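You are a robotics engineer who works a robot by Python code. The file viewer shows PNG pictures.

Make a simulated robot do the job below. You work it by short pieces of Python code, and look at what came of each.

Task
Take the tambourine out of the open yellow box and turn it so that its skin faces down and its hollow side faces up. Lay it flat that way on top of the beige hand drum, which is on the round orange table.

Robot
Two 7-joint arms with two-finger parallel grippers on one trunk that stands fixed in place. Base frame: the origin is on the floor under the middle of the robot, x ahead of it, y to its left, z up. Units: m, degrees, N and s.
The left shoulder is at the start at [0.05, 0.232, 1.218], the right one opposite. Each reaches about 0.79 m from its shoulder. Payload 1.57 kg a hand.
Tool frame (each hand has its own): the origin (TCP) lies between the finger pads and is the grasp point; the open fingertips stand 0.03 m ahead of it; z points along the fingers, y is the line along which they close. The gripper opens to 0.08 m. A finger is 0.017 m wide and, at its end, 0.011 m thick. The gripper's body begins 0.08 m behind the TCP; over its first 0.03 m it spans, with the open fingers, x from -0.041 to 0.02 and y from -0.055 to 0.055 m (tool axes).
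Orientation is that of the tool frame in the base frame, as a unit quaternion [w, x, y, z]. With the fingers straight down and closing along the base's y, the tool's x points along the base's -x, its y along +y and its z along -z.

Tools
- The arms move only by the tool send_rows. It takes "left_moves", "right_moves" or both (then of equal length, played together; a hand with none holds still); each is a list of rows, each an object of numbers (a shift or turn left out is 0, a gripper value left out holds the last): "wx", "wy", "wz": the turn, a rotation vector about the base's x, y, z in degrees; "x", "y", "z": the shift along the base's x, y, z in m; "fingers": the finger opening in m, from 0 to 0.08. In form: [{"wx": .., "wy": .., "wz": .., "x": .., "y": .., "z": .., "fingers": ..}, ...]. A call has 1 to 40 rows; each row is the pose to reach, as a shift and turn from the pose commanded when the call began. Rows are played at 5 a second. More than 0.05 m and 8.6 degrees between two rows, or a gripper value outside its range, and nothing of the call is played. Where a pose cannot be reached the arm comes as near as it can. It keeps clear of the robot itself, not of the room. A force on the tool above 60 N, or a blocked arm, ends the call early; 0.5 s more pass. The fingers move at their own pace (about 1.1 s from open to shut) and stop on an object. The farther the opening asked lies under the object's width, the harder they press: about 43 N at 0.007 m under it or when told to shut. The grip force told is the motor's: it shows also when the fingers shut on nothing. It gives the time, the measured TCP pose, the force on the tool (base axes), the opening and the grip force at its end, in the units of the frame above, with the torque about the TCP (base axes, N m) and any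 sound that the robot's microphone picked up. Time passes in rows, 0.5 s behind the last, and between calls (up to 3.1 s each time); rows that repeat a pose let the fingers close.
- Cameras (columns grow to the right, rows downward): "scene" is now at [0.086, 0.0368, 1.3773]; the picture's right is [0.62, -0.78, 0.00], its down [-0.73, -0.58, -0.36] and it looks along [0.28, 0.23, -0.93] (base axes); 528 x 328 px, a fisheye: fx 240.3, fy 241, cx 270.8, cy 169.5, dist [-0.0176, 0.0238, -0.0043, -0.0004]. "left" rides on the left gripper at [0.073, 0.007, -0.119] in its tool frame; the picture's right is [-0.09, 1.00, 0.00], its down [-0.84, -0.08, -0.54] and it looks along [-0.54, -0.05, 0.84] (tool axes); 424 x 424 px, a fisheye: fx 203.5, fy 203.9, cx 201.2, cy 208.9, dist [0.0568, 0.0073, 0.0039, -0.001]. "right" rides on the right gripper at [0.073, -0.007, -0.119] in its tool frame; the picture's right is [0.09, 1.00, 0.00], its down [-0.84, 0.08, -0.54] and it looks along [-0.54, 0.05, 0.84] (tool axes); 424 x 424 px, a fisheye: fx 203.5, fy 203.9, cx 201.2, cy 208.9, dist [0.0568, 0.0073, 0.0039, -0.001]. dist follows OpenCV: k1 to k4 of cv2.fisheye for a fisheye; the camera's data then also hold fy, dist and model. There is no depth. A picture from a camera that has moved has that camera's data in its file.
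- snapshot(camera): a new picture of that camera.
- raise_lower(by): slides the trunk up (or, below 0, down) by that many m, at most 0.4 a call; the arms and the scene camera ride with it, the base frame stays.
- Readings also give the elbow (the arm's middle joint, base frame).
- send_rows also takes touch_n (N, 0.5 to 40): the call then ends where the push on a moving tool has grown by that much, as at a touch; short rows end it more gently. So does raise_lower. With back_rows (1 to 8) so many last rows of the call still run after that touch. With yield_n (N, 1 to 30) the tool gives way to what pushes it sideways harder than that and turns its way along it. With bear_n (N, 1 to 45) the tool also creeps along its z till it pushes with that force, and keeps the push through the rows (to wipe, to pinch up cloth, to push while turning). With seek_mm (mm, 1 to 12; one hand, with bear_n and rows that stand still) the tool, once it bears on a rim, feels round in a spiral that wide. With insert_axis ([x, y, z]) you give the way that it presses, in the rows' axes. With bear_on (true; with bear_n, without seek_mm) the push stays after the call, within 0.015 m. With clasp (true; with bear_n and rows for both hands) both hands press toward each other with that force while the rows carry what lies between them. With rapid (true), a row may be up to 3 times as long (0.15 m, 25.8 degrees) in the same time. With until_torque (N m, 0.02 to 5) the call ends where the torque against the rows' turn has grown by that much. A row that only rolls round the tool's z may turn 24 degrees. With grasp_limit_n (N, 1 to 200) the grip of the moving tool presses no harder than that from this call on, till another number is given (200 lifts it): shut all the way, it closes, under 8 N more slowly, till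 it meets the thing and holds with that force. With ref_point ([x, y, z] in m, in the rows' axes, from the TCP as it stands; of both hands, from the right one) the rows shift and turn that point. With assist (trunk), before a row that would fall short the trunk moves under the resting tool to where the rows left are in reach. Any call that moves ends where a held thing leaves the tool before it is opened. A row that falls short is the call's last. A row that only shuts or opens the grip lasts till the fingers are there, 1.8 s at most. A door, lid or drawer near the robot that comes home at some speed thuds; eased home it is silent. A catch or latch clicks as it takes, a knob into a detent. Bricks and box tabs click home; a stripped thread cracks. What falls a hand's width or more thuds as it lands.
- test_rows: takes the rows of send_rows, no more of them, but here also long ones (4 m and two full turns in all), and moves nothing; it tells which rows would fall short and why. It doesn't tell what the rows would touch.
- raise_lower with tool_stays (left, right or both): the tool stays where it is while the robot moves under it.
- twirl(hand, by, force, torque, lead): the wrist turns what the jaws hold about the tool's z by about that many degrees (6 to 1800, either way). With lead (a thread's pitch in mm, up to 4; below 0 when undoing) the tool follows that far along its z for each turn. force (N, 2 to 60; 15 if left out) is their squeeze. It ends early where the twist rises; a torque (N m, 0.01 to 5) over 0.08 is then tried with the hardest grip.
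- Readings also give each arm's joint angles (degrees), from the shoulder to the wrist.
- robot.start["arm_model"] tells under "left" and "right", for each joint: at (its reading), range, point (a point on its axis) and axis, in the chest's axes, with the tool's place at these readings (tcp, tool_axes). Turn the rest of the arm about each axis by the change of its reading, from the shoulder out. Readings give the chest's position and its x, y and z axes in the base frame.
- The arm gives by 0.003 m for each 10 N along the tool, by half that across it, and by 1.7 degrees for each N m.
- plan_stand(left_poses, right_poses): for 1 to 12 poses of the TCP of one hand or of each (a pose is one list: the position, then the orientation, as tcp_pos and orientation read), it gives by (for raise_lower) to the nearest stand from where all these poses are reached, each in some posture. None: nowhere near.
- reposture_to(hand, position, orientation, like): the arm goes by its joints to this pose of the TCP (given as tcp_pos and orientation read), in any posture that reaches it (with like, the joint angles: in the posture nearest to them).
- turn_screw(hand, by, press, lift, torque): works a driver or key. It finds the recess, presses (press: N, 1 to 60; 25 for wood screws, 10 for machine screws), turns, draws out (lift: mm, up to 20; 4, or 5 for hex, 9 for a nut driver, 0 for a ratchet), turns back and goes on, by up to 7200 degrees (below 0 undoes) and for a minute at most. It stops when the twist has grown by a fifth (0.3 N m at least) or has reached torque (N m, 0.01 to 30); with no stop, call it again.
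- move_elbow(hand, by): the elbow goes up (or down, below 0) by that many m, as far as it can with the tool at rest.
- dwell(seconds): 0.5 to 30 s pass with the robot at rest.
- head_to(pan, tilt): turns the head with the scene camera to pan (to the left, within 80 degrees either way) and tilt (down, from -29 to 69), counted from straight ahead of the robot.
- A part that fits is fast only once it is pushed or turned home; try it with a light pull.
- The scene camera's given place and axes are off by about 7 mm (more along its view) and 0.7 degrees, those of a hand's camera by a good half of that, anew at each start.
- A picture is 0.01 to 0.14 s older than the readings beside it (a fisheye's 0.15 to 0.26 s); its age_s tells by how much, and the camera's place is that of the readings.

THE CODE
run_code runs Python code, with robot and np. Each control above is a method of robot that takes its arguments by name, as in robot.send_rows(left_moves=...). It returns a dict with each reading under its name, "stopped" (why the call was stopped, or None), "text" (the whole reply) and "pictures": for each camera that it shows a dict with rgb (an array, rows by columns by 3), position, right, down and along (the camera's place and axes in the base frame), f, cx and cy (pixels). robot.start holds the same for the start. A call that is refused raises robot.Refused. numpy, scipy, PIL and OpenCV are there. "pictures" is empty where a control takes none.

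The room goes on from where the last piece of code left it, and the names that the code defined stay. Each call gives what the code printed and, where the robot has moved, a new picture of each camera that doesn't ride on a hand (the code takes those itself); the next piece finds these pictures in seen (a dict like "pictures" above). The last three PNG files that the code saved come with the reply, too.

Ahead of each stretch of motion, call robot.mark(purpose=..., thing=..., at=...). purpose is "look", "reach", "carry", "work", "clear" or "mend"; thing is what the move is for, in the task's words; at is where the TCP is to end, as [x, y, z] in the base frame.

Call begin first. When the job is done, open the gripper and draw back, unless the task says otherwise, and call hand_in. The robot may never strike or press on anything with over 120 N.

Request:
begin()

```text
The code runs in /workdir/runs/start0.
time_s: 0.0
left_tcp_pos: [0.3261, 0.361, 1.138]
left_orientation: [-0.001, 0.0, 1.0, -0.001]
left_ft_force: [0.6, -0.4, -0.6]
left_wrist_torque: [0.01, 0.02, -0.01]
left_finger_gap: 0.0802
left_grip_force: 0.1
left_joint angles: [-4.1, 113.3, 17.9, 118.2, 116.6, -90.2, 32.8]
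left_elbow: [0.0777, 0.5004, 1.3397]
right_tcp_pos: [0.3455, 0.0384, 1.1926]
right_orientation: [0.0, 0.0, 1.0, 0.001]
right_ft_force: [0.1, 0.6, 0.8]
right_wrist_torque: [0.01, 0.02, 0.03]
right_finger_gap: 0.0801
right_grip_force: 0.1
right_joint angles: [111.3, 4.7, -77.6, 89.1, -68.4, 103.5, -90.6]
right_elbow: [0.321, -0.2382, 1.3252]
trunk travel left (down, up): [-0.386, 0.057]
chest position: [-0.0003, -0.0007, 1.2188]
chest axes: [[1.0, 0.0, 0.0], [0.0, 1.0, 0.0], [0.0, 0.0, 1.0]]
head pan, tilt: [38.7, 68.8]
at 0 s; pictures: scene
```

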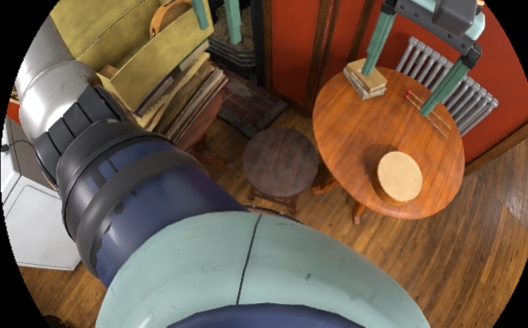

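```python
from PIL import Image
import json
print(robot.start.keys())
print(robot.start['text'])
print(json.dumps(robot.start['arm_model'],default=lambda o:np.array(o).tolist()))
P={}
for c in ['scene','left','right']:
    r=robot.snapshot(camera=c)
    p=r['pictures'][c]; P[c]=p
    print(c,{k:v for k,v in p.items() if k!='rgb'})
    im=Image.fromarray(p['rgb']); im=im.resize((im.width*3,im.height*3),Image.LANCZOS); im.save(f'{c}0.png')
```

```text
dict_keys(['stopped', 'text', 'time_s', 'left_tcp_pos', 'left_orientation', 'left_ft_force', 'left_wrist_torque', 'left_finger_gap', 'left_grip_force', 'left_joint angles', 'left_elbow', 'right_tcp_pos', 'right_orientation', 'right_ft_force', 'right_wrist_torque', 'right_finger_gap', 'right_grip_force', 'right_joint angles', 'right_elbow', 'trunk travel left (down, up)', 'chest position', 'chest axes', 'head pan, tilt', 'pictures', 'arm_model'])
time_s: 0.0
left_tcp_pos: [0.3261, 0.361, 1.138]
left_orientation: [-0.001, 0.0, 1.0, -0.001]
left_ft_force: [0.6, -0.4, -0.6]
left_wrist_torque: [0.01, 0.02, -0.01]
left_finger_gap: 0.0802
left_grip_force: 0.1
left_joint angles: [-4.1, 113.3, 17.9, 118.2, 116.6, -90.2, 32.8]
left_elbow: [0.0777, 0.5004, 1.3397]
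right_tcp_pos: [0.3455, 0.0384, 1.1926]
right_orientation: [0.0, 0.0, 1.0, 0.001]
right_ft_force: [0.1, 0.6, 0.8]
right_wrist_torque: [0.01, 0.02, 0.03]
right_finger_gap: 0.0801
right_grip_force: 0.1
right_joint angles: [111.3, 4.7, -77.6, 89.1, -68.4, 103.5, -90.6]
right_elbow: [0.321, -0.2382, 1.3252]
trunk travel left (down, up): [-0.386, 0.057]
chest position: [-0.0003, -0.0007, 1.2188]
chest axes: [[1.0, 0.0, 0.0], [0.0, 1.0, 0.0], [0.0, 0.0, 1.0]]
head pan, tilt: [38.7, 68.8]
{"left": {"at": [-4.06, 113.26, 17.91, 118.18, 116.64, -90.17, 32.76], "range": [[-66.0, 170.0], [-23.0, 147.0], [-147.0, 147.0], [2.0, 144.0], [-164.0, 164.0], [-115.0, 115.0], [-172.0, 172.0]], "point": [[0.05, 0.1677, 0.0], [0.05, 0.2321, 0.0], [0.0525, 0.3133, 0.0348], [0.0776, 0.5002, 0.1203], [0.164, 0.466, 0.1295], [0.327, 0.3611, 0.1301], [0.327, 0.3611, 0.0751]], "axis": [[0.0, -1.0, 0.0], [0.9975, 0.0, -0.0708], [-0.0279, -0.9187, -0.3939], [0.2448, 0.3757, -0.8938], [-0.8411, 0.5409, -0.003], [-0.5409, -0.8411, -0.0001], [0.0, 0.0, 1.0]], "slides": [false, false, false, false, false, false, false], "tcp": [0.327, 0.3611, -0.0799], "tool_axes": [[-1.0, -0.0003, 0.0], [-0.0003, 1.0, 0.0], [0.0, 0.0, -1.0]]}, "right": {"at": [111.33, 4.71, -77.56, 89.09, -68.37, 103.52, -90.65], "range": [[-66.0, 170.0], [-23.0, 147.0], [-147.0, 147.0], [2.0, 144.0], [-164.0, 164.0], [-115.0, 115.0], [-172.0, 172.0]], "point": [[0.05, -0.1677, 0.0], [0.05, -0.2321, 0.0], [0.132, -0.2394, 0.032], [0.3233, -0.2368, 0.1113], [0.3429, -0.1502, 0.14], [0.3451, 0.0382, 0.1857], [0.3451, 0.0383, 0.1307]], "axis": [[0.0, -1.0, 0.0], [0.3637, 0.0, -0.9315], [0.9284, -0.0822, 0.3625], [-0.3717, -0.2147, 0.9032], [0.0112, 0.9718, 0.2356], [-0.9999, 0.0116, -0.0005], [0.0005, 0.0018, -1.0]], "slides": [false, false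, false, false, false, false, false], "tcp": [0.3452, 0.0385, -0.0243], "tool_axes": [[-1.0, 0.0003, -0.0005], [0.0003, 1.0, 0.0018], [0.0005, 0.0018, -1.0]]}}
scene {'position': array([0.086 , 0.0368, 1.3773]), 'right': array([ 0.6249, -0.7807,  0.    ]), 'down': array([-0.7277, -0.5824, -0.3624]), 'along': array([ 0.2829,  0.2264, -0.932 ]), 'f': 240.3, 'cx': 270.8, 'cy': 169.5, 'fy': 241.0, 'dist': array([-0.0176,  0.0238, -0.0043, -0.0004]), 'model': 'fisheye', 'age_s': 0.186}
left {'position': array([0.2541, 0.3676, 1.2559]), 'right': array([9.120e-02, 9.959e-01, 1.000e-04]), 'down': array([ 0.8363, -0.0767,  0.5429]), 'along': array([ 0.5407, -0.0494, -0.8398]), 'f': 203.5, 'cx': 201.2, 'cy': 208.9, 'fy': 203.9, 'dist': array([ 0.0568,  0.0073,  0.0039, -0.001 ]), 'model': 'fisheye', 'age_s': 0.232}
right {'position': array([0.2721, 0.0313, 1.3129]), 'right': array([-0.0911,  0.9959,  0.001 ]), 'down': array([0.8362, 0.076 , 0.5431]), 'along': array([ 0.5408,  0.0503, -0.8397]), 'f': 203.5, 'cx': 201.2, 'cy': 208.9, 'fy': 203.9, 'dist': array([ 0.0568,  0.0073,  0.0039, -0.001 ]), 'model': 'fisheye', 'age_s': 0.199}
at 0 s; pictures: scene0.png, left0.png, right0.png
```

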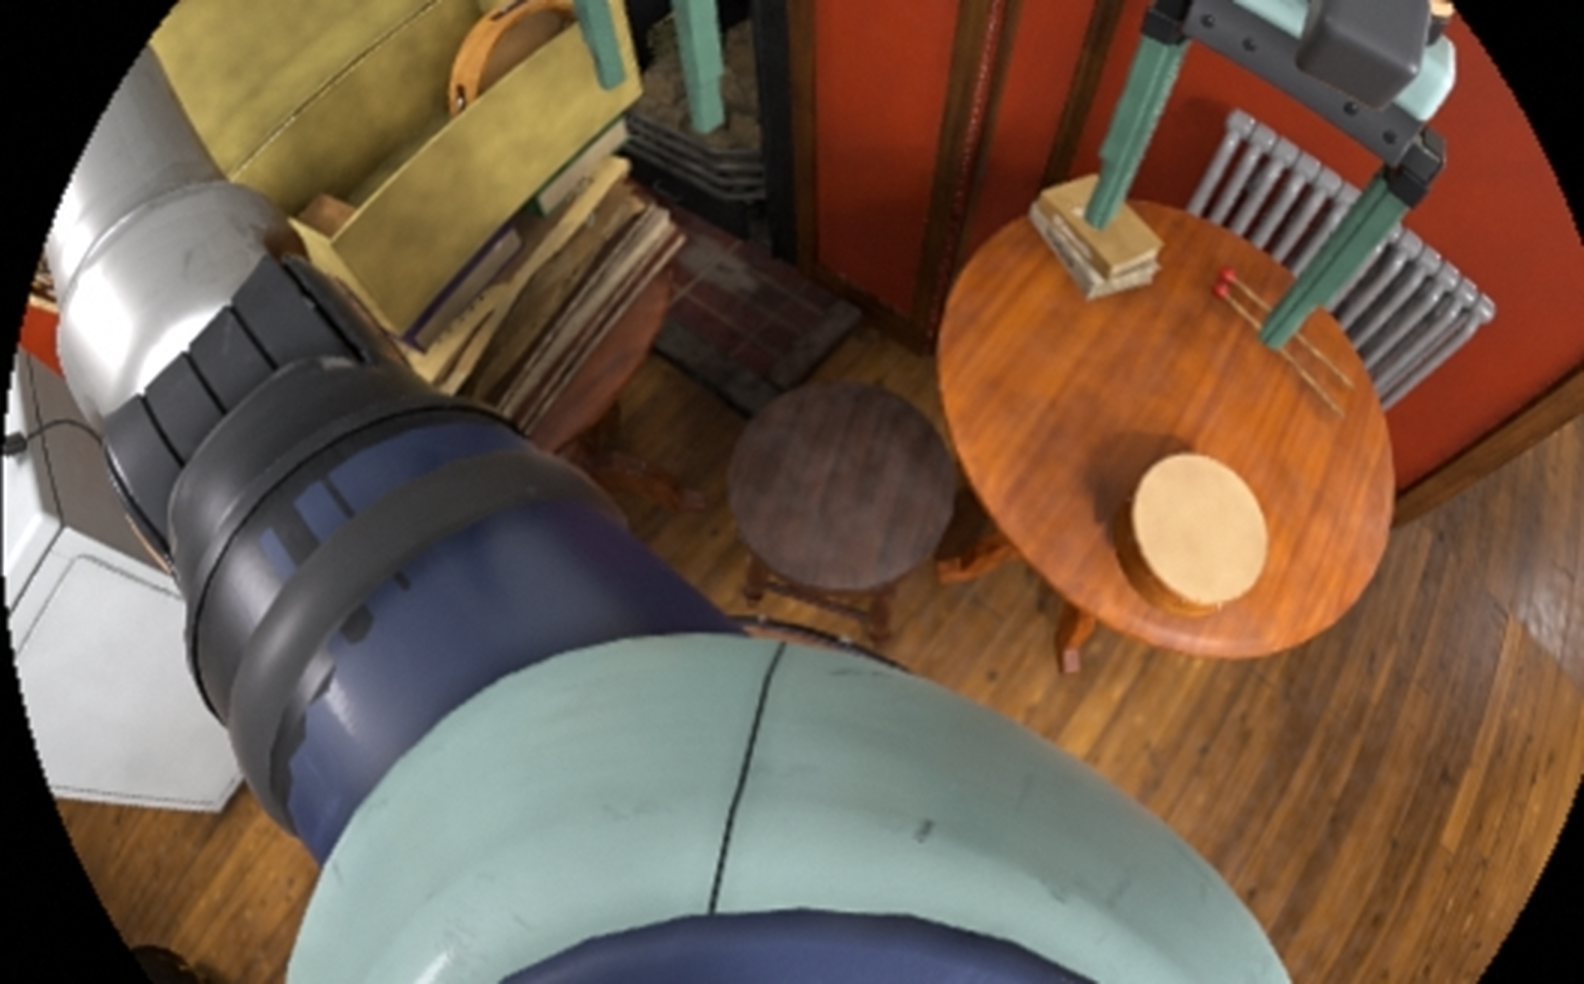

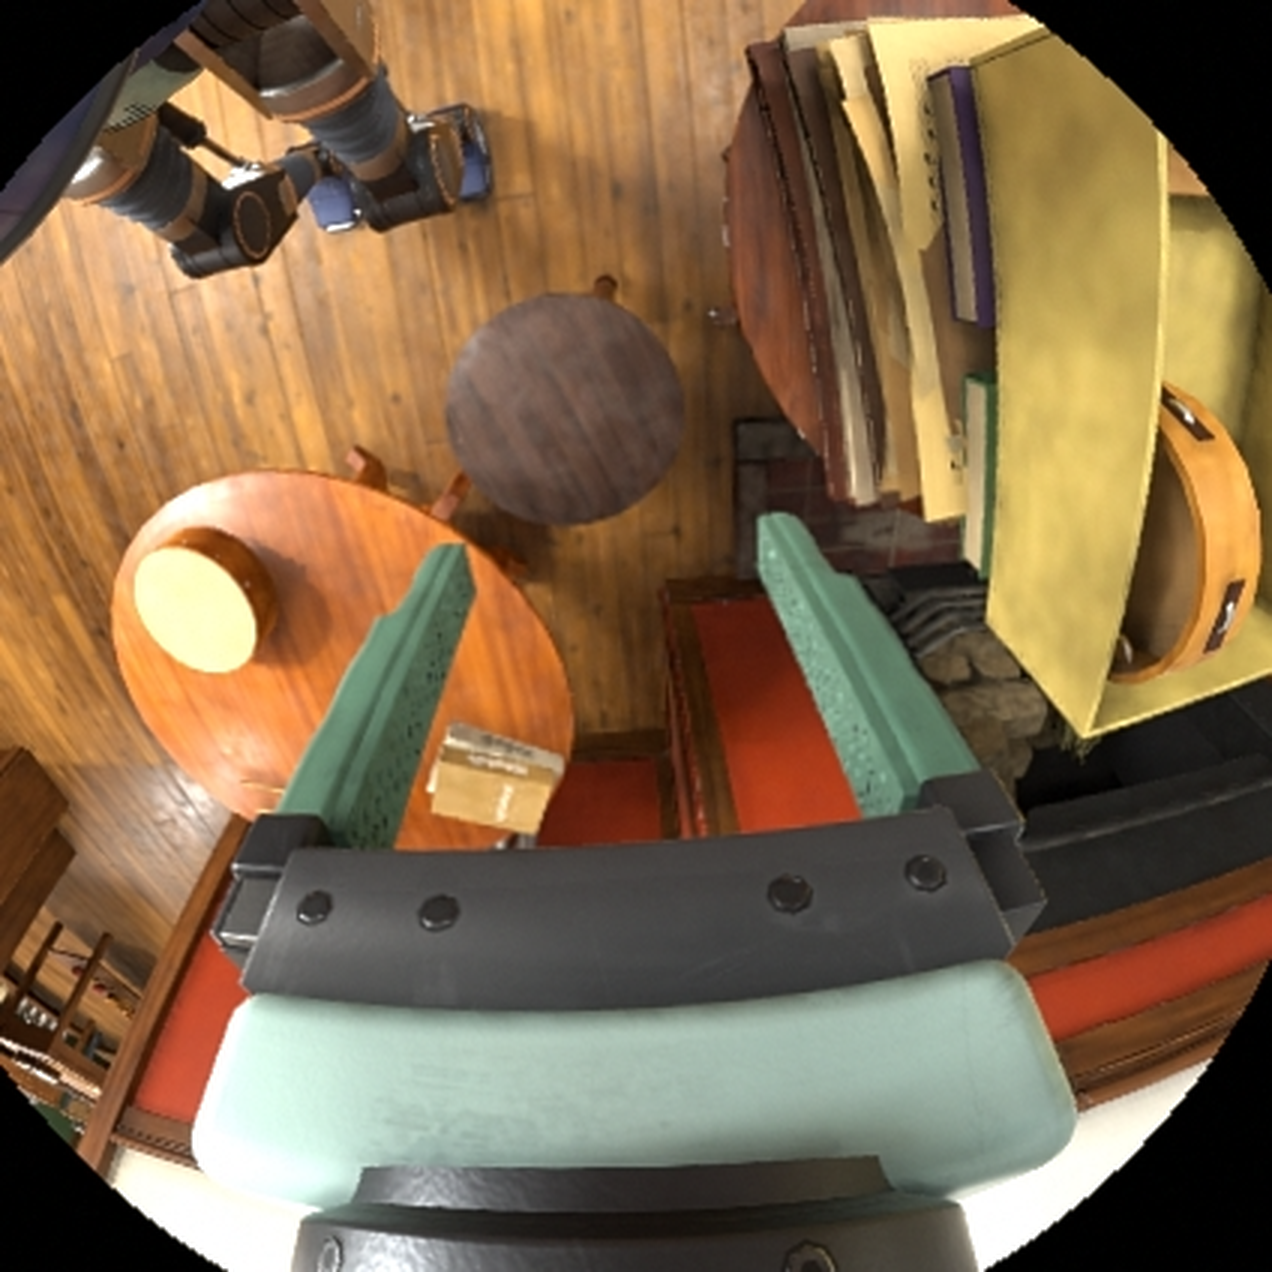

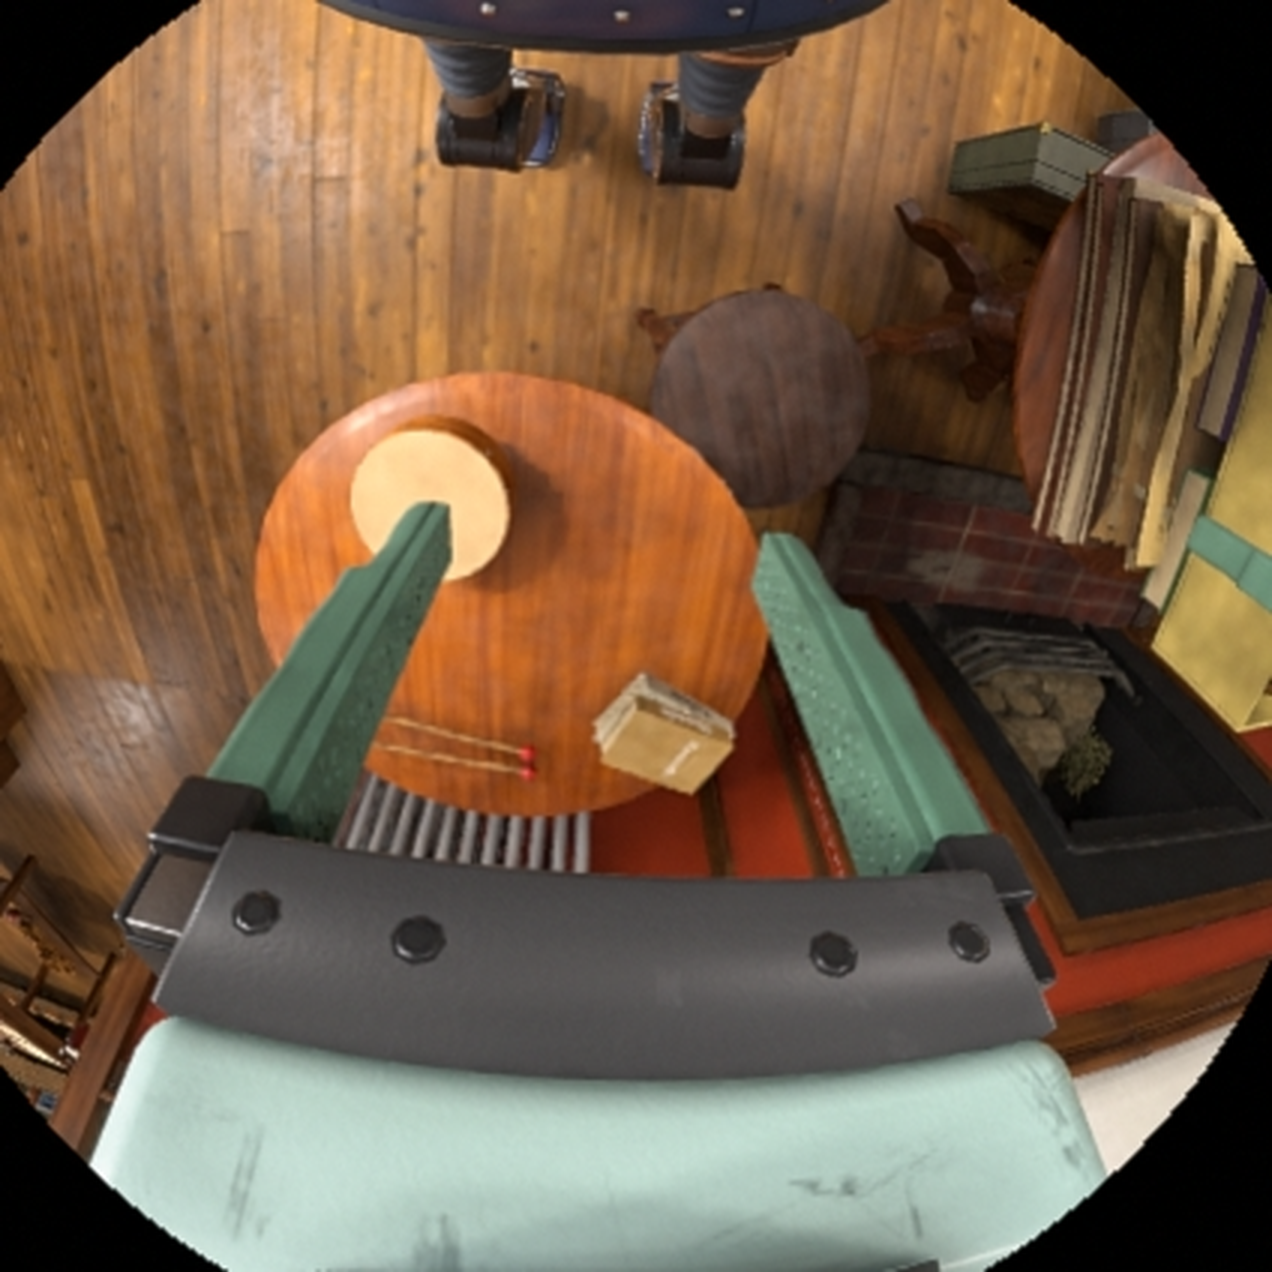

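```python
import cv2
from scipy.spatial.transform import Rotation as Rot
from scipy.optimize import least_squares
def Kof(p): return np.array([[p['f'],0,p['cx']],[0,p['fy'],p['cy']],[0,0,1.]])
def Rof(p): return np.stack([p['right'],p['down'],p['along']],1)
def ray(p,u,v):
    x=(u-p['cx'])/p['f']; y=(v-p['cy'])/p['fy']; td=np.hypot(x,y); k=p['dist']; t=td
    for _ in range(20):
        f=t*(1+k[0]*t**2+k[1]*t**4+k[2]*t**6+k[3]*t**8)-td
        t-=f/(1+3*k[0]*t**2+5*k[1]*t**4+7*k[2]*t**6+9*k[3]*t**8)
    d=np.array([np.sin(t)*x/max(td,1e-9),np.sin(t)*y/max(td,1e-9),np.cos(t)])
    d=Rof(p)@d
    return d/np.linalg.norm(d)
def proj(p,X):
    X=np.atleast_2d(X); c=(X-p['position'])@Rof(p)
    r=np.hypot(c[:,0],c[:,1]); t=np.arctan2(r,c[:,2]); k=p['dist']
    td=t*(1+k[0]*t**2+k[1]*t**4+k[2]*t**6+k[3]*t**8)
    return np.stack([p['cx']+p['f']*td*c[:,0]/np.maximum(r,1e-9),p['cy']+p['fy']*td*c[:,1]/np.maximum(r,1e-9)],1)
def tri(obs):
    A=np.zeros((3,3));b=np.zeros(3);L=[]
    for p,u,v in obs:
        d=ray(p,u,v);M=np.eye(3)-np.outer(d,d);A+=M;b+=M@p['position'];L.append((M,p['position']))
    X=np.linalg.solve(A,b)
    return X,[float(np.linalg.norm(M@(X-o))) for M,o in L]
def onz(p,u,v,z):
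    d=ray(p,u,v); return p['position']+d*(z-p['position'][2])/d[2]
def s3(u,v): return ((u+.5)/3-.5,(v+.5)/3-.5)
def crop(p,u0,v0,u1,v1,s,name,pts=None,gamma=1):
    a=p['rgb'][v0:v1,u0:u1]
    a=(255*(a/255.)**gamma).astype(np.uint8)
    a=cv2.resize(a,None,fx=s,fy=s,interpolation=cv2.INTER_CUBIC)
    if pts is not None:
        for X,col in pts:
            for q in proj(p,X):
                cv2.circle(a,(int(round((q[0]-u0+.5)*s-.5)),int(round((q[1]-v0+.5)*s-.5))),1,col,-1)
    for u in range((u0+9)//10*10,u1,10):
        x=int((u-u0+.5)*s); cv2.line(a,(x,0),(x,6),(0,255,255),1)
        if u%20==0 or s>5: cv2.putText(a,str(u),(x-10,18),0,0.35,(0,255,255),1)
    for v in range((v0+9)//10*10,v1,10):
        y=int((v-v0+.5)*s); cv2.line(a,(0,y),(6,y),(0,255,255),1)
        if v%20==0 or s>5: cv2.putText(a,str(v),(8,y+4),0,0.35,(0,255,255),1)
    Image.fromarray(a).save(name)
np.set_printoptions(precision=4,suppress=True)
S,L,R=P['scene'],P['left'],P['right']
print('drum c',tri([(S,*s3(1199,529)),(L,*s3(195,608)),(R,*s3(430,503))]))
print('stool c',tri([(S,*s3(841,487)),(L,*s3(564,408)),(R,*s3(760,397))]))
print('box bottom far corner',tri([(S,*s3(641,92)),(L,*s3(986,620)),(R,*s3(1153,648))]))
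print('box bottom near corner',tri([(S,*s3(402,338)),(L,*s3(971,65))]))
print('box top far corner',tri([(L,*s3(1085,738)),(R,*s3(1240,730))]))
print('jingle',tri([(S,*s3(461,97)),(L,*s3(1184,412))]))
crop(L,330,90,424,260,7,'a.png'); crop(S,60,0,230,130,7,'b.png')
```

```text
drum c (array([ 0.5215, -0.1345,  0.7234]), [0.006077120654141162, 0.004868890658135867, 0.008222867466100587])
stool c (array([0.4442, 0.2856, 0.3584]), [0.013032271279258458, 0.00506593638793134, 0.010334838367971836])
box bottom far corner (array([0.5134, 0.6449, 0.8883]), [0.011392030680214577, 0.004670279561311587, 0.00804498685251261])
box bottom near corner (array([0.1265, 0.5992, 0.8626]), [0.004905571697049118, 0.004905571697049085])
box top far corner (array([0.5086, 0.6454, 1.0334]), [0.0023909150436661314, 0.0023909150436659437])
jingle (array([0.3119, 0.6499, 1.0121]), [0.005006417694975024, 0.005006417694975271])
at 0 s; pictures: a.png, b.png
```

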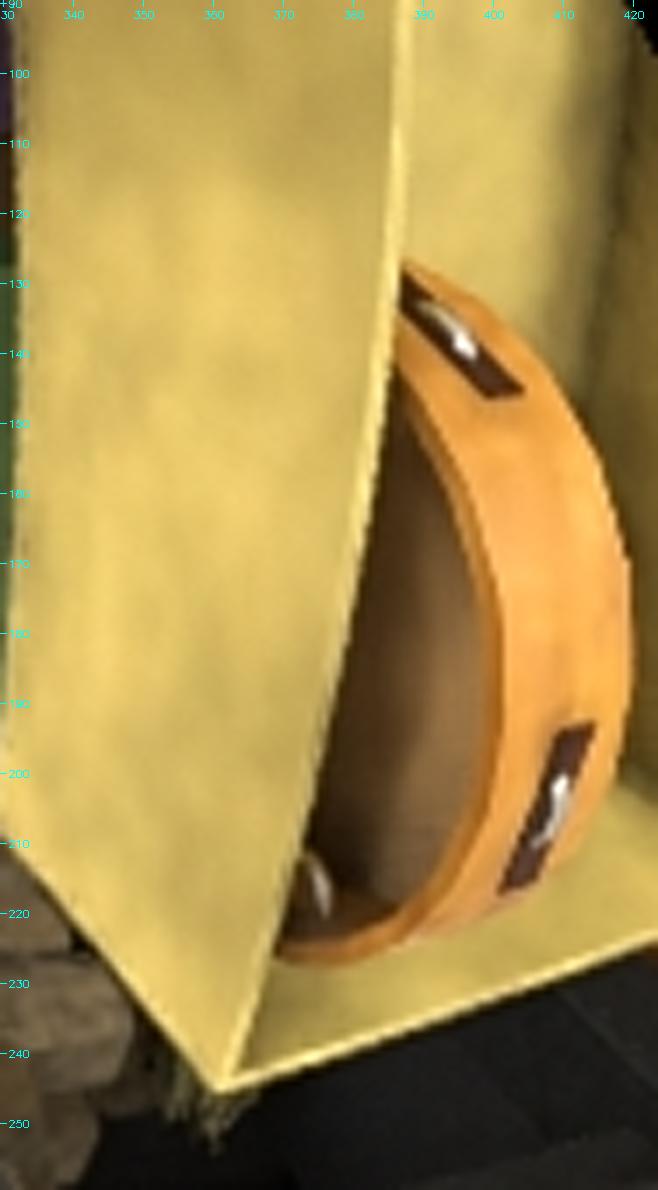

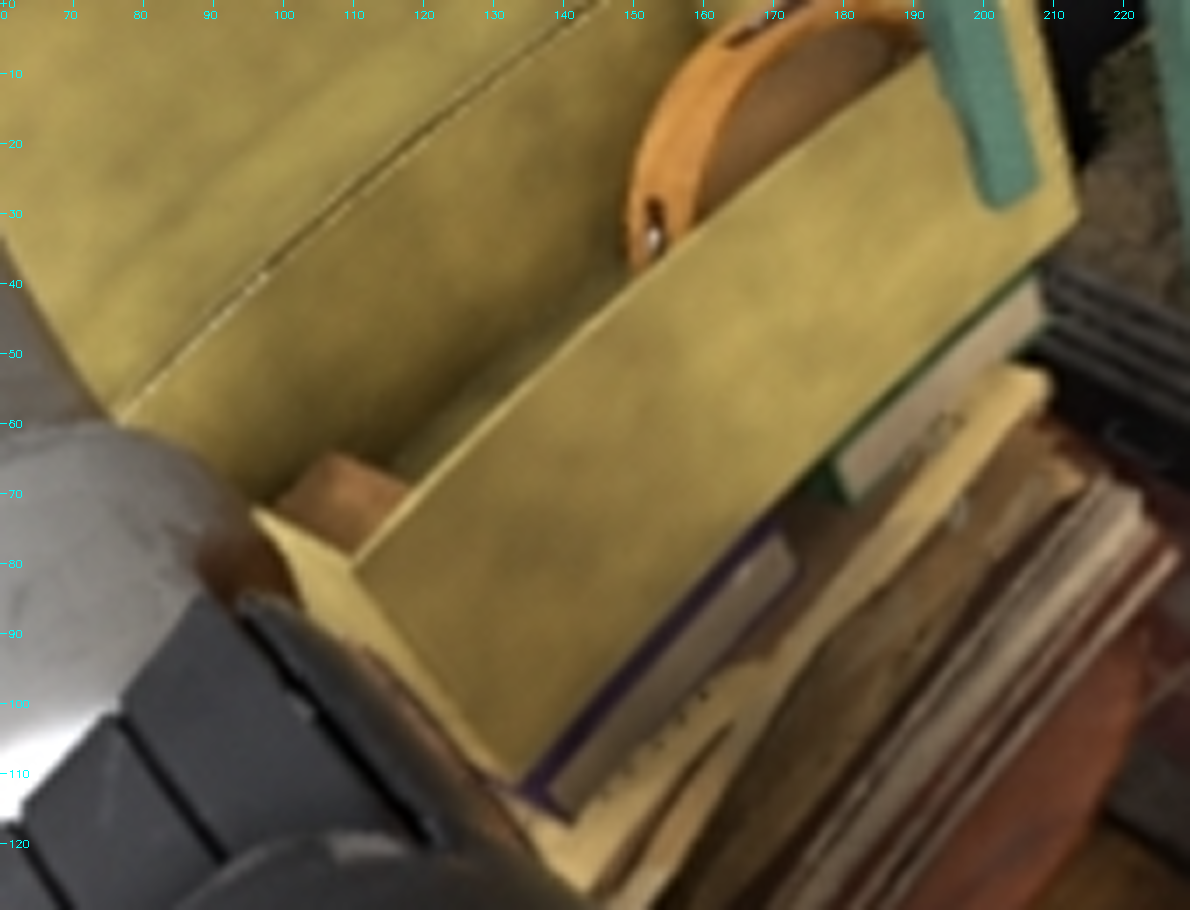

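```python
robot.mark(purpose="look",thing="tambourine in the yellow box",at=list(robot.start['left_tcp_pos']))
r=robot.head_to(pan=50,tilt=35)
print(r['text'])
S1=robot.snapshot(camera='scene')['pictures']['scene']
print({k:v for k,v in S1.items() if k!='rgb'})
crop(S1,0,0,528,328,3,'a.png')
```

```text
time_s: 1.4
left_tcp_pos: [0.3261, 0.361, 1.138]
left_orientation: [-0.001, 0.0, 1.0, -0.001]
left_ft_force: [-0.1, -0.5, -0.1]
left_wrist_torque: [-0.02, 0.01, 0.0]
left_finger_gap: 0.0802
left_grip_force: 0.1
left_joint angles: [-4.1, 113.3, 17.9, 118.2, 116.6, -90.2, 32.8]
left_elbow: [0.0777, 0.5004, 1.3397]
right_tcp_pos: [0.3455, 0.0384, 1.1926]
right_orientation: [0.0, 0.0, 1.0, 0.001]
right_ft_force: [0.1, 0.5, 0.6]
right_wrist_torque: [-0.05, 0.0, 0.03]
right_finger_gap: 0.0801
right_grip_force: 0.1
right_joint angles: [111.3, 4.7, -77.6, 89.1, -68.4, 103.5, -90.6]
right_elbow: [0.321, -0.2382, 1.3252]
trunk travel left (down, up): [-0.386, 0.057]
chest position: [-0.0003, -0.0007, 1.2188]
chest axes: [[1.0, 0.0, 0.0], [0.0, 1.0, 0.0], [0.0, 0.0, 1.0]]
head pan, tilt: [50.0, 35.0]
{'position': array([0.101 , 0.0726, 1.4239]), 'right': array([ 0.7657, -0.6432,  0.    ]), 'down': array([-0.3688, -0.439 , -0.8193]), 'along': array([ 0.527 ,  0.6274, -0.5733]), 'f': 240.3, 'cx': 270.8, 'cy': 169.5, 'fy': 241.0, 'dist': array([-0.0176,  0.0238, -0.0043, -0.0004]), 'model': 'fisheye', 'age_s': 0.182}
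at 1 s; pictures: scene, a.png
```

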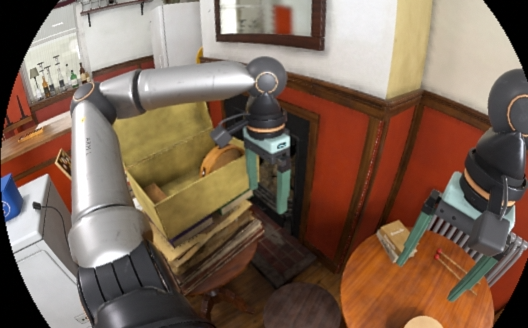

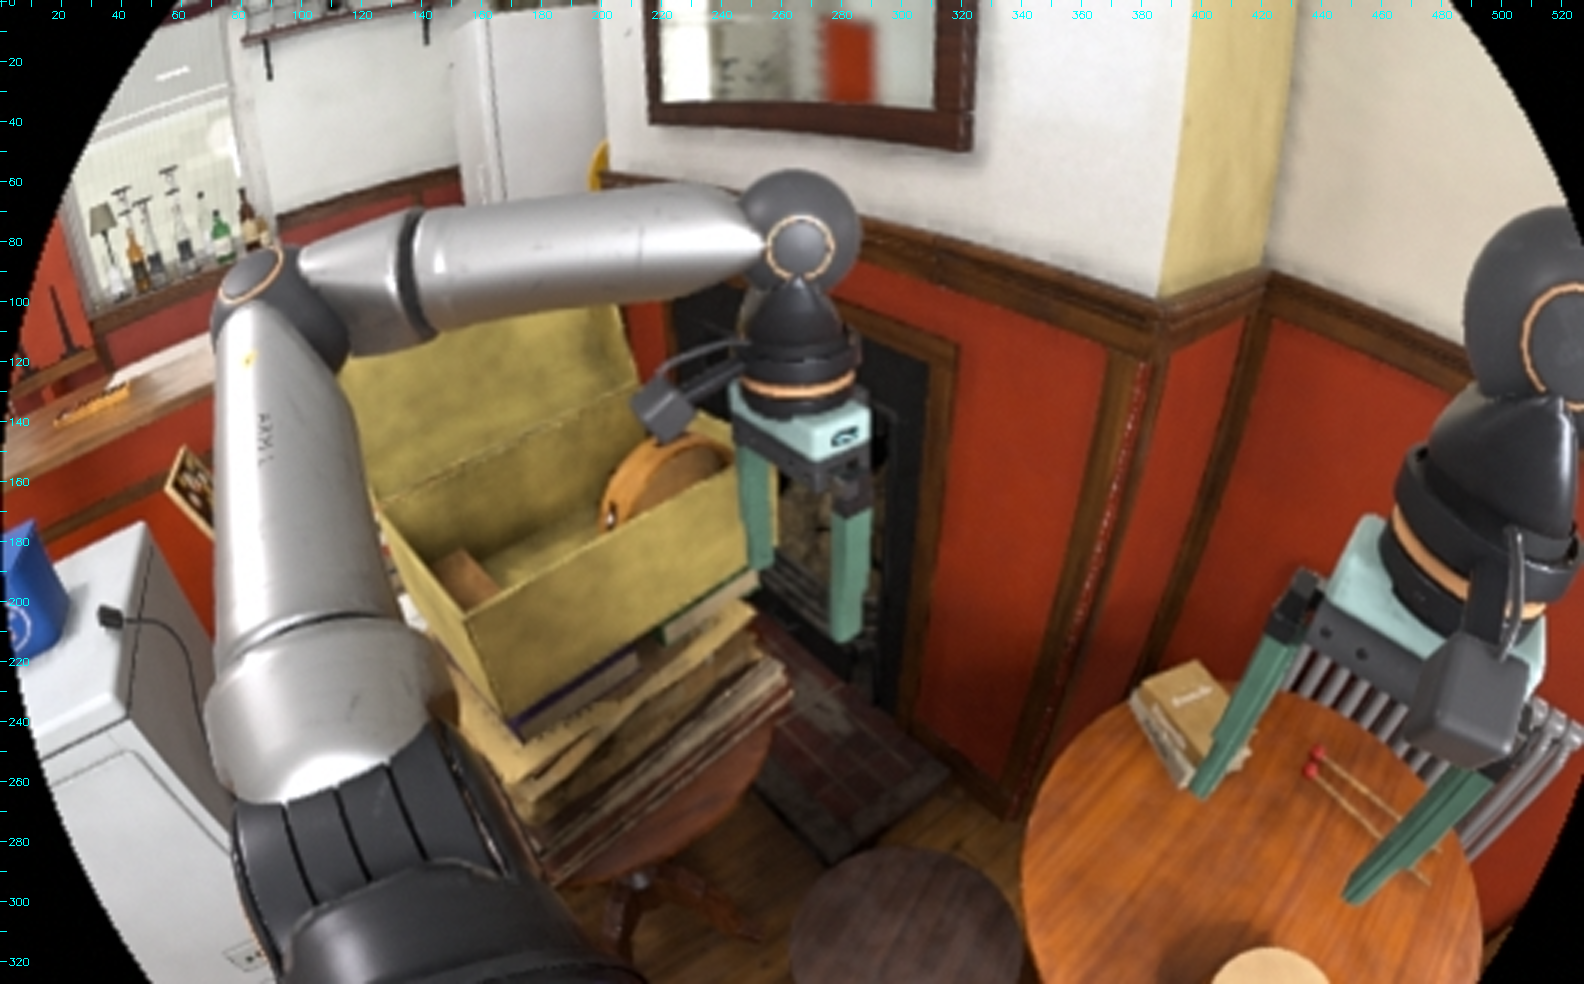

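```python
crop(S1,110,90,270,250,7,'a.png')
crop(S,360,135,440,220,10,'b.png')
crop(L,30,160,110,240,10,'c.png')
```

```text
at 1 s; pictures: a.png, b.png, c.png
```

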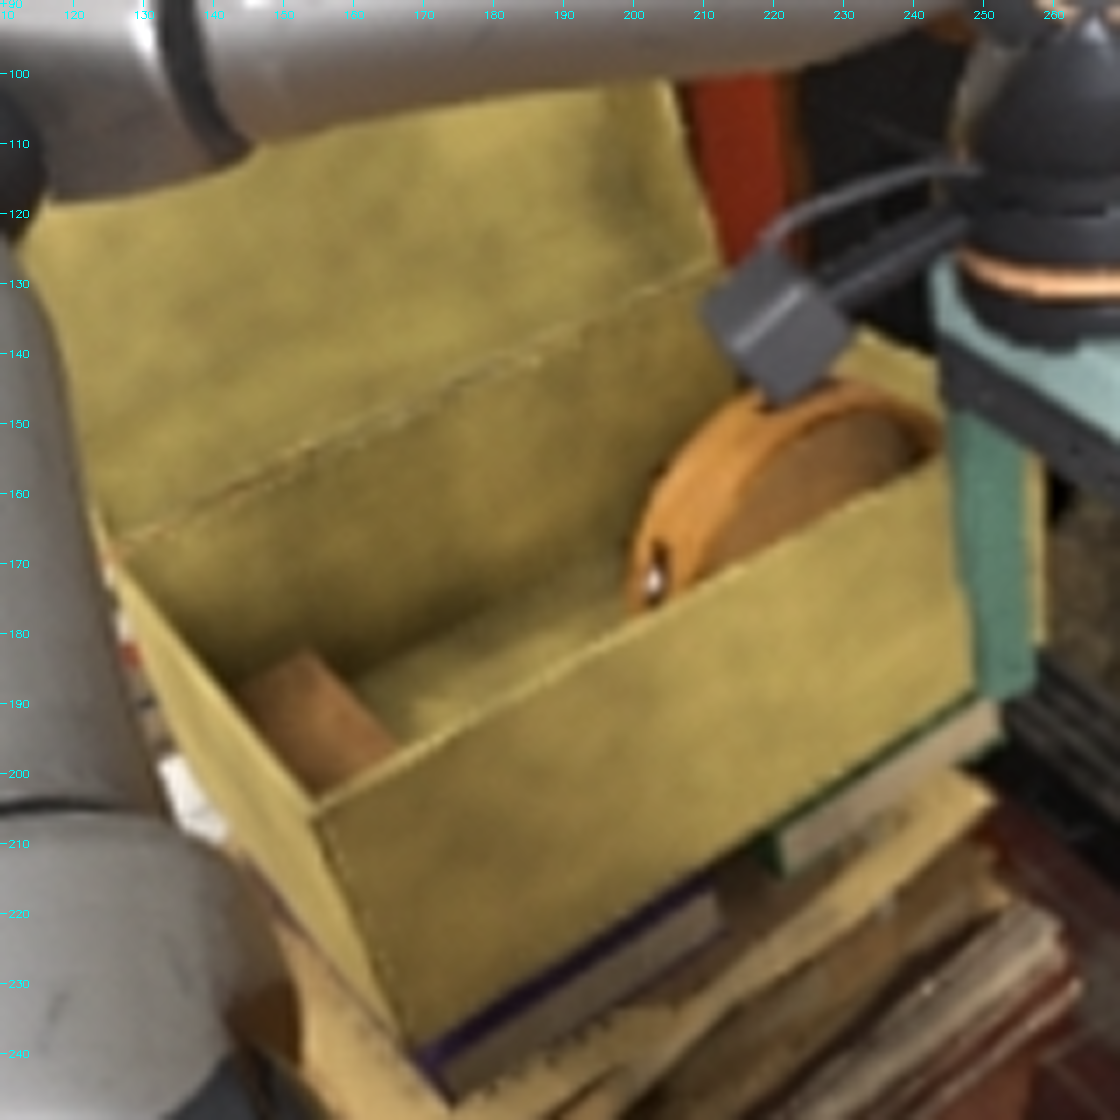

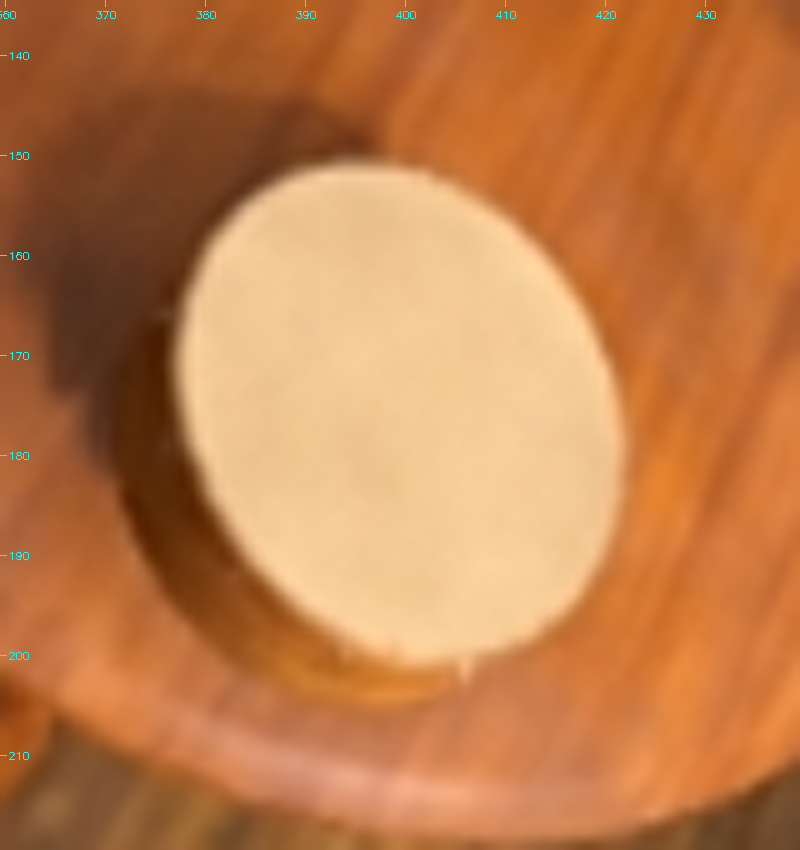

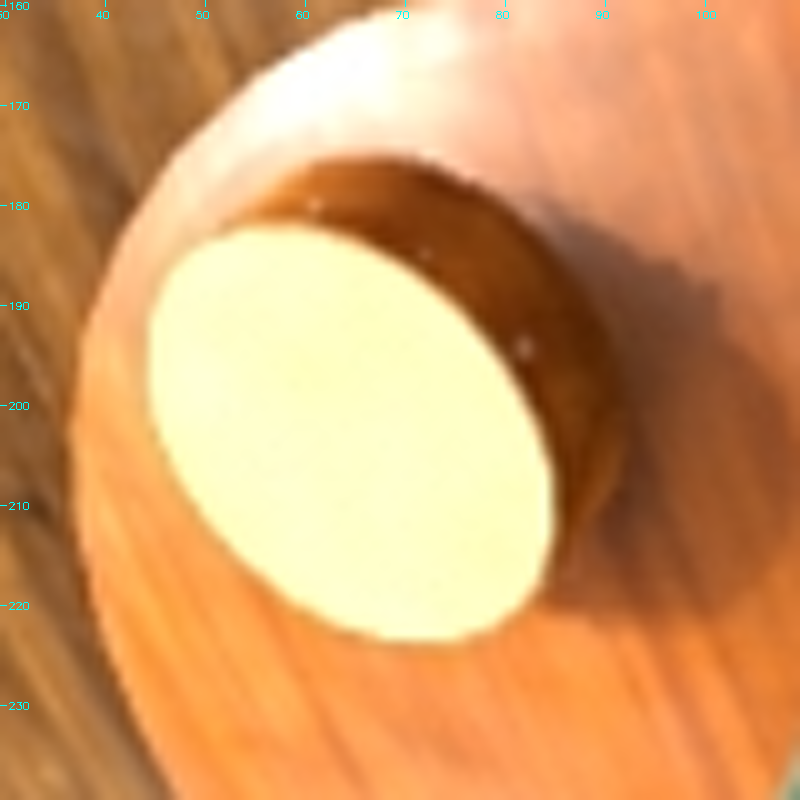

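```python
def cp(pts,u0,v0,s): return np.array([[u0+(x+.5)/s-.5,v0+(y+.5)/s-.5] for x,y in pts])
obs=[(L,'fo',cp([(440,390),(475,470),(497,560),(505,650),(505,740),(495,810),(470,870),(440,910),(400,945),(350,964),(310,965),(280,955)],330,90,7)),
(L,'fi',cp([(395,370),(430,440),(460,510),(478,590),(486,680),(482,770),(462,830),(430,885),(390,920),(340,940),(290,940)],330,90,7)),
(L,'bo',cp([(470,293),(520,345),(570,420),(605,490),(628,570),(634,650),(628,730),(610,790),(580,850)],330,90,7)),
(S1,'fi',cp([(700,575),(730,510),(770,465),(820,428),(860,413),(900,420),(925,450)],110,90,7)),
(S1,'fo',cp([(890,395),(925,415),(940,435)],110,90,7)),
(S1,'bo',cp([(628,600),(635,550),(660,490),(700,435),(745,398)],110,90,7)),
(S,'fi',cp([(697,220),(712,160),(740,100),(780,55),(830,25),(870,22),(895,40)],60,0,7)),
(S,'bo',cp([(627,210),(637,150),(665,90),(705,45),(745,18)],60,0,7))]
def frame(yaw,pit):
    a=np.array([-np.sin(yaw)*np.cos(pit),np.cos(yaw)*np.cos(pit),np.sin(pit)])
    e1=np.array([np.cos(yaw),np.sin(yaw),0]); e2=np.cross(e1,a)
    return a,e1,e2
TH=np.linspace(0,2*np.pi,721)
def circ(c,e1,e2,r,th=TH): return c+r*(np.outer(np.cos(th),e1)+np.outer(np.sin(th),e2))
def tcirc(x,kind):
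    a,e1,e2=frame(x[3],x[4]); c=x[:3]+(a*x[6] if kind[0]=='b' else 0); r=x[5]-(x[7] if kind[1]=='i' else 0)
    return circ(c,e1,e2,r)
def dcurve(q,pts):
    out=[]
    for p in pts:
        i=np.argmin(((q[:-1]-p)**2).sum(1)); t=q[i+1]-q[i]; t/=np.linalg.norm(t); d=p-q[i]
        out.append(t[0]*d[1]-t[1]*d[0])
    return np.array(out)
def res(x): return np.concatenate([dcurve(proj(p,tcirc(x,k)),pts) for p,k,pts in obs])
f=least_squares(res,[0.4,0.65,0.98,0.1,0,0.1,0.05,0.008],x_scale=0.01)
print(f.x,np.degrees(f.x[3:5]),np.std(f.fun)); T0=f.x
# drum
def drum_edge(p,seed,thr,excl=None):
    a=p['rgb'].astype(np.float32); s=6
    u0,v0=int(seed[0]-45),int(seed[1]-45)
    b=cv2.resize(a[v0:v0+90,u0:u0+90],None,fx=s,fy=s,interpolation=cv2.INTER_CUBIC)
    m=((b[...,2]>thr)&(b[...,0]>150)).astype(np.uint8)
    n,lab=cv2.connectedComponents(m); m=(lab==lab[45*s,45*s]).astype(np.uint8)
    c=max(cv2.findContours(m,cv2.RETR_EXTERNAL,cv2.CHAIN_APPROX_NONE)[0],key=len)[:,0,:][::12]
    return cp(c,u0,v0,s)
eS=drum_edge(S,(399,176),100); eL=drum_edge(L,(65,203),130); eR=drum_edge(R,(143,158),100)
eR=eR[~((eR[:,1]>164)&(eR[:,0]>122)&(eR[:,0]<153))]
dobs=[(S,eS),(L,eL),(R,eR)]
ex,ey,ez=np.eye(3)
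def resd(x): return np.concatenate([dcurve(proj(p,circ(x[:3],ex,ey,x[3])),pts) for p,pts in dobs])
g=least_squares(resd,[0.52,-0.13,0.72,0.08],x_scale=0.01); print(g.x,np.std(g.fun))
print('near top corner',tri([(S,*cp([(354,567)],60,0,7)[0]),(S1,*cp([(316,812)],110,90,7)[0])]))
for nm,q in [('near front',(316,812)),('near back',(108,548)),('far back',(720,262)),('far front',(1043,420))]:
    print(nm,onz(S1,*cp([q],110,90,7)[0],1.03))
crop(L,330,90,424,260,7,'a.png',[(tcirc(T0,k)[::6],(0,0,255)) for k in ['fo','fi','bo']])
crop(S1,110,90,270,250,7,'b.png',[(tcirc(T0,k)[::6],(0,0,255)) for k in ['fo','fi','bo']])
```

```text
[0.4343 0.7335 0.902  0.1747 0.0635 0.1143 0.0416 0.0109] [10.0096  3.6402] 1.7506301532673954
[ 0.5303 -0.1568  0.6765  0.106 ] 7.793936281802279
near top corner (array([0.1362, 0.6267, 0.9868]), [0.0017628065704368165, 0.0017628065704367159])
near front [0.1343 0.5714 1.03  ]
near back [0.0982 0.8226 1.03  ]
far back [0.4745 0.8794 1.03  ]
far front [0.5052 0.6156 1.03  ]
at 1 s; pictures: a.png, b.png
```

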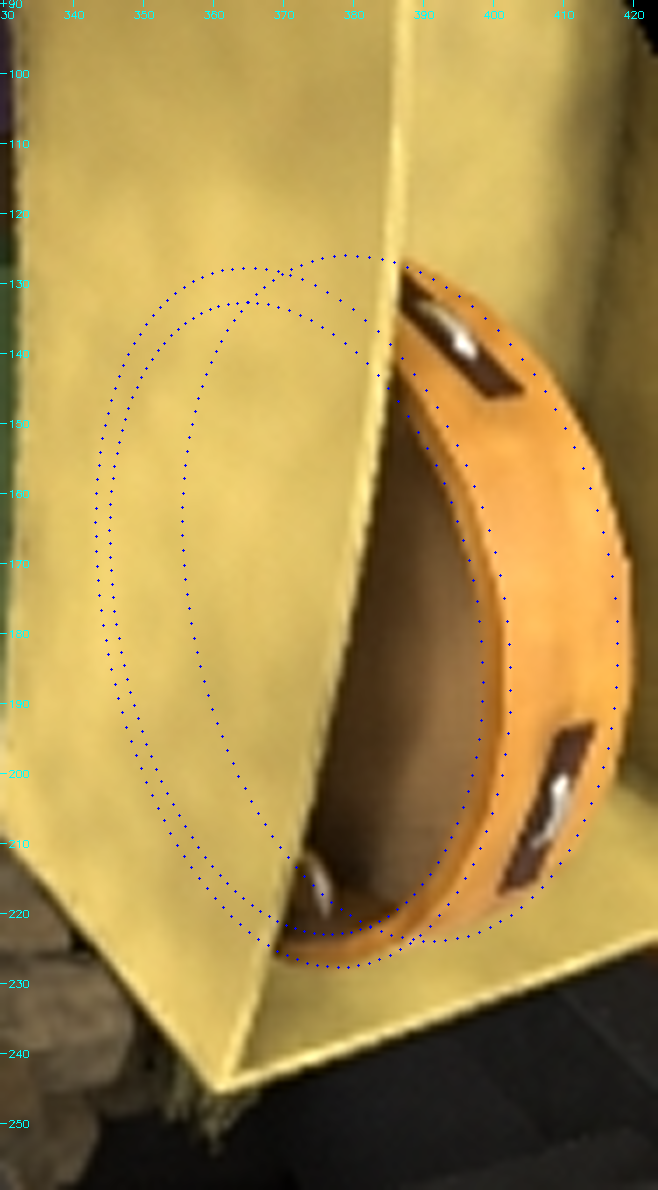

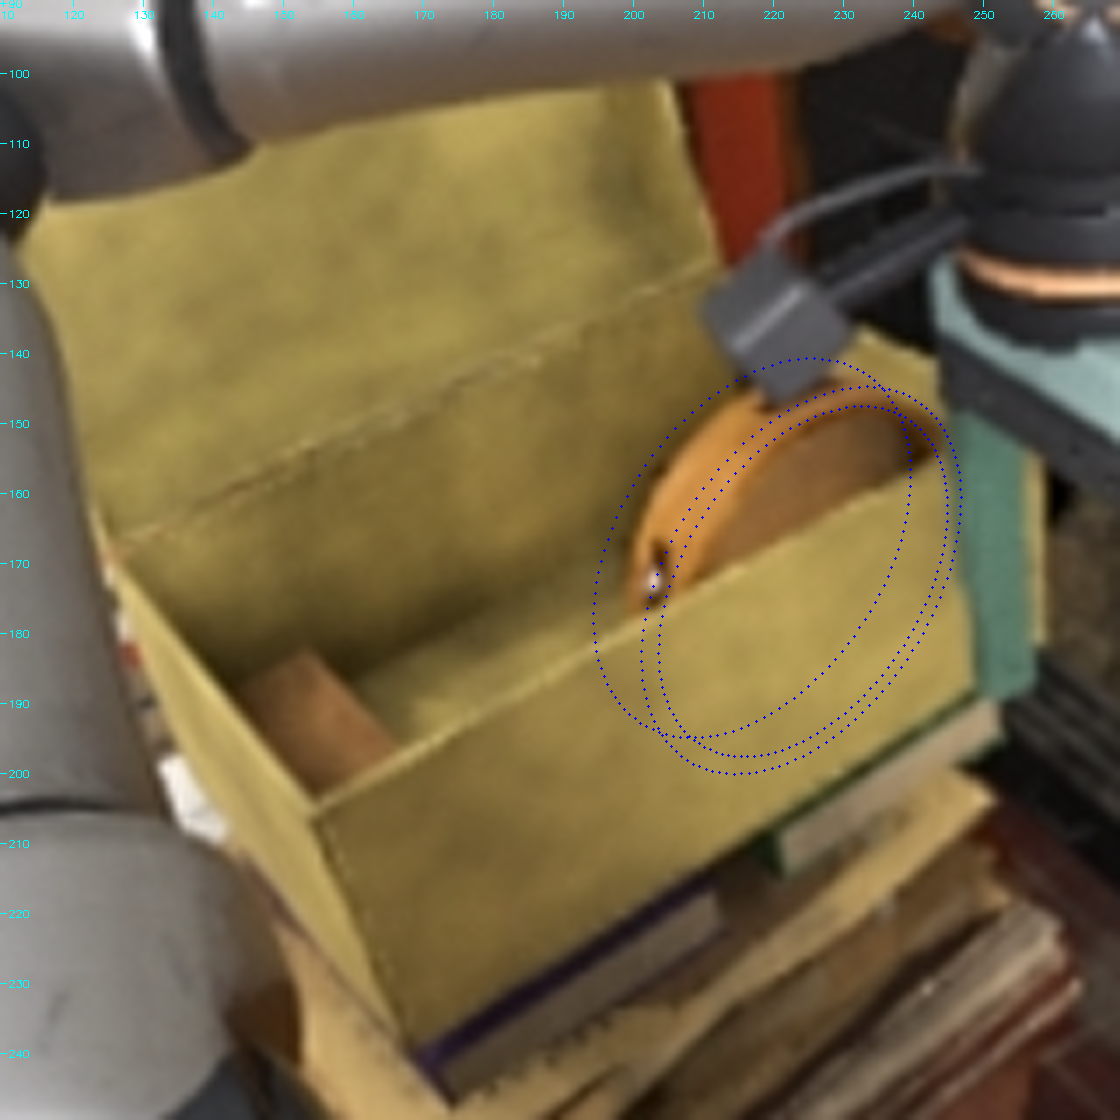

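```python
def multi(items,name):
    ims=[]
    for it in items:
        crop(*it,'tmp.png'); ims.append(np.array(Image.open('tmp.png')))
    import os; os.remove('tmp.png')
    h=max(i.shape[0] for i in ims)
    Image.fromarray(np.concatenate([np.pad(i,((0,h-i.shape[0]),(0,0),(0,0))) for i in ims],1)).save(name)
multi([(S,335,50,395,110,8),(S1,370,210,430,270,8),(L,135,230,195,290,8),(R,190,215,250,275,8)],'a.png')
crop(R,324,40,424,260,6,'b.png')
crop(L,230,0,424,260,5,'c.png')
```

```text
at 1 s; pictures: a.png, b.png, c.png
```

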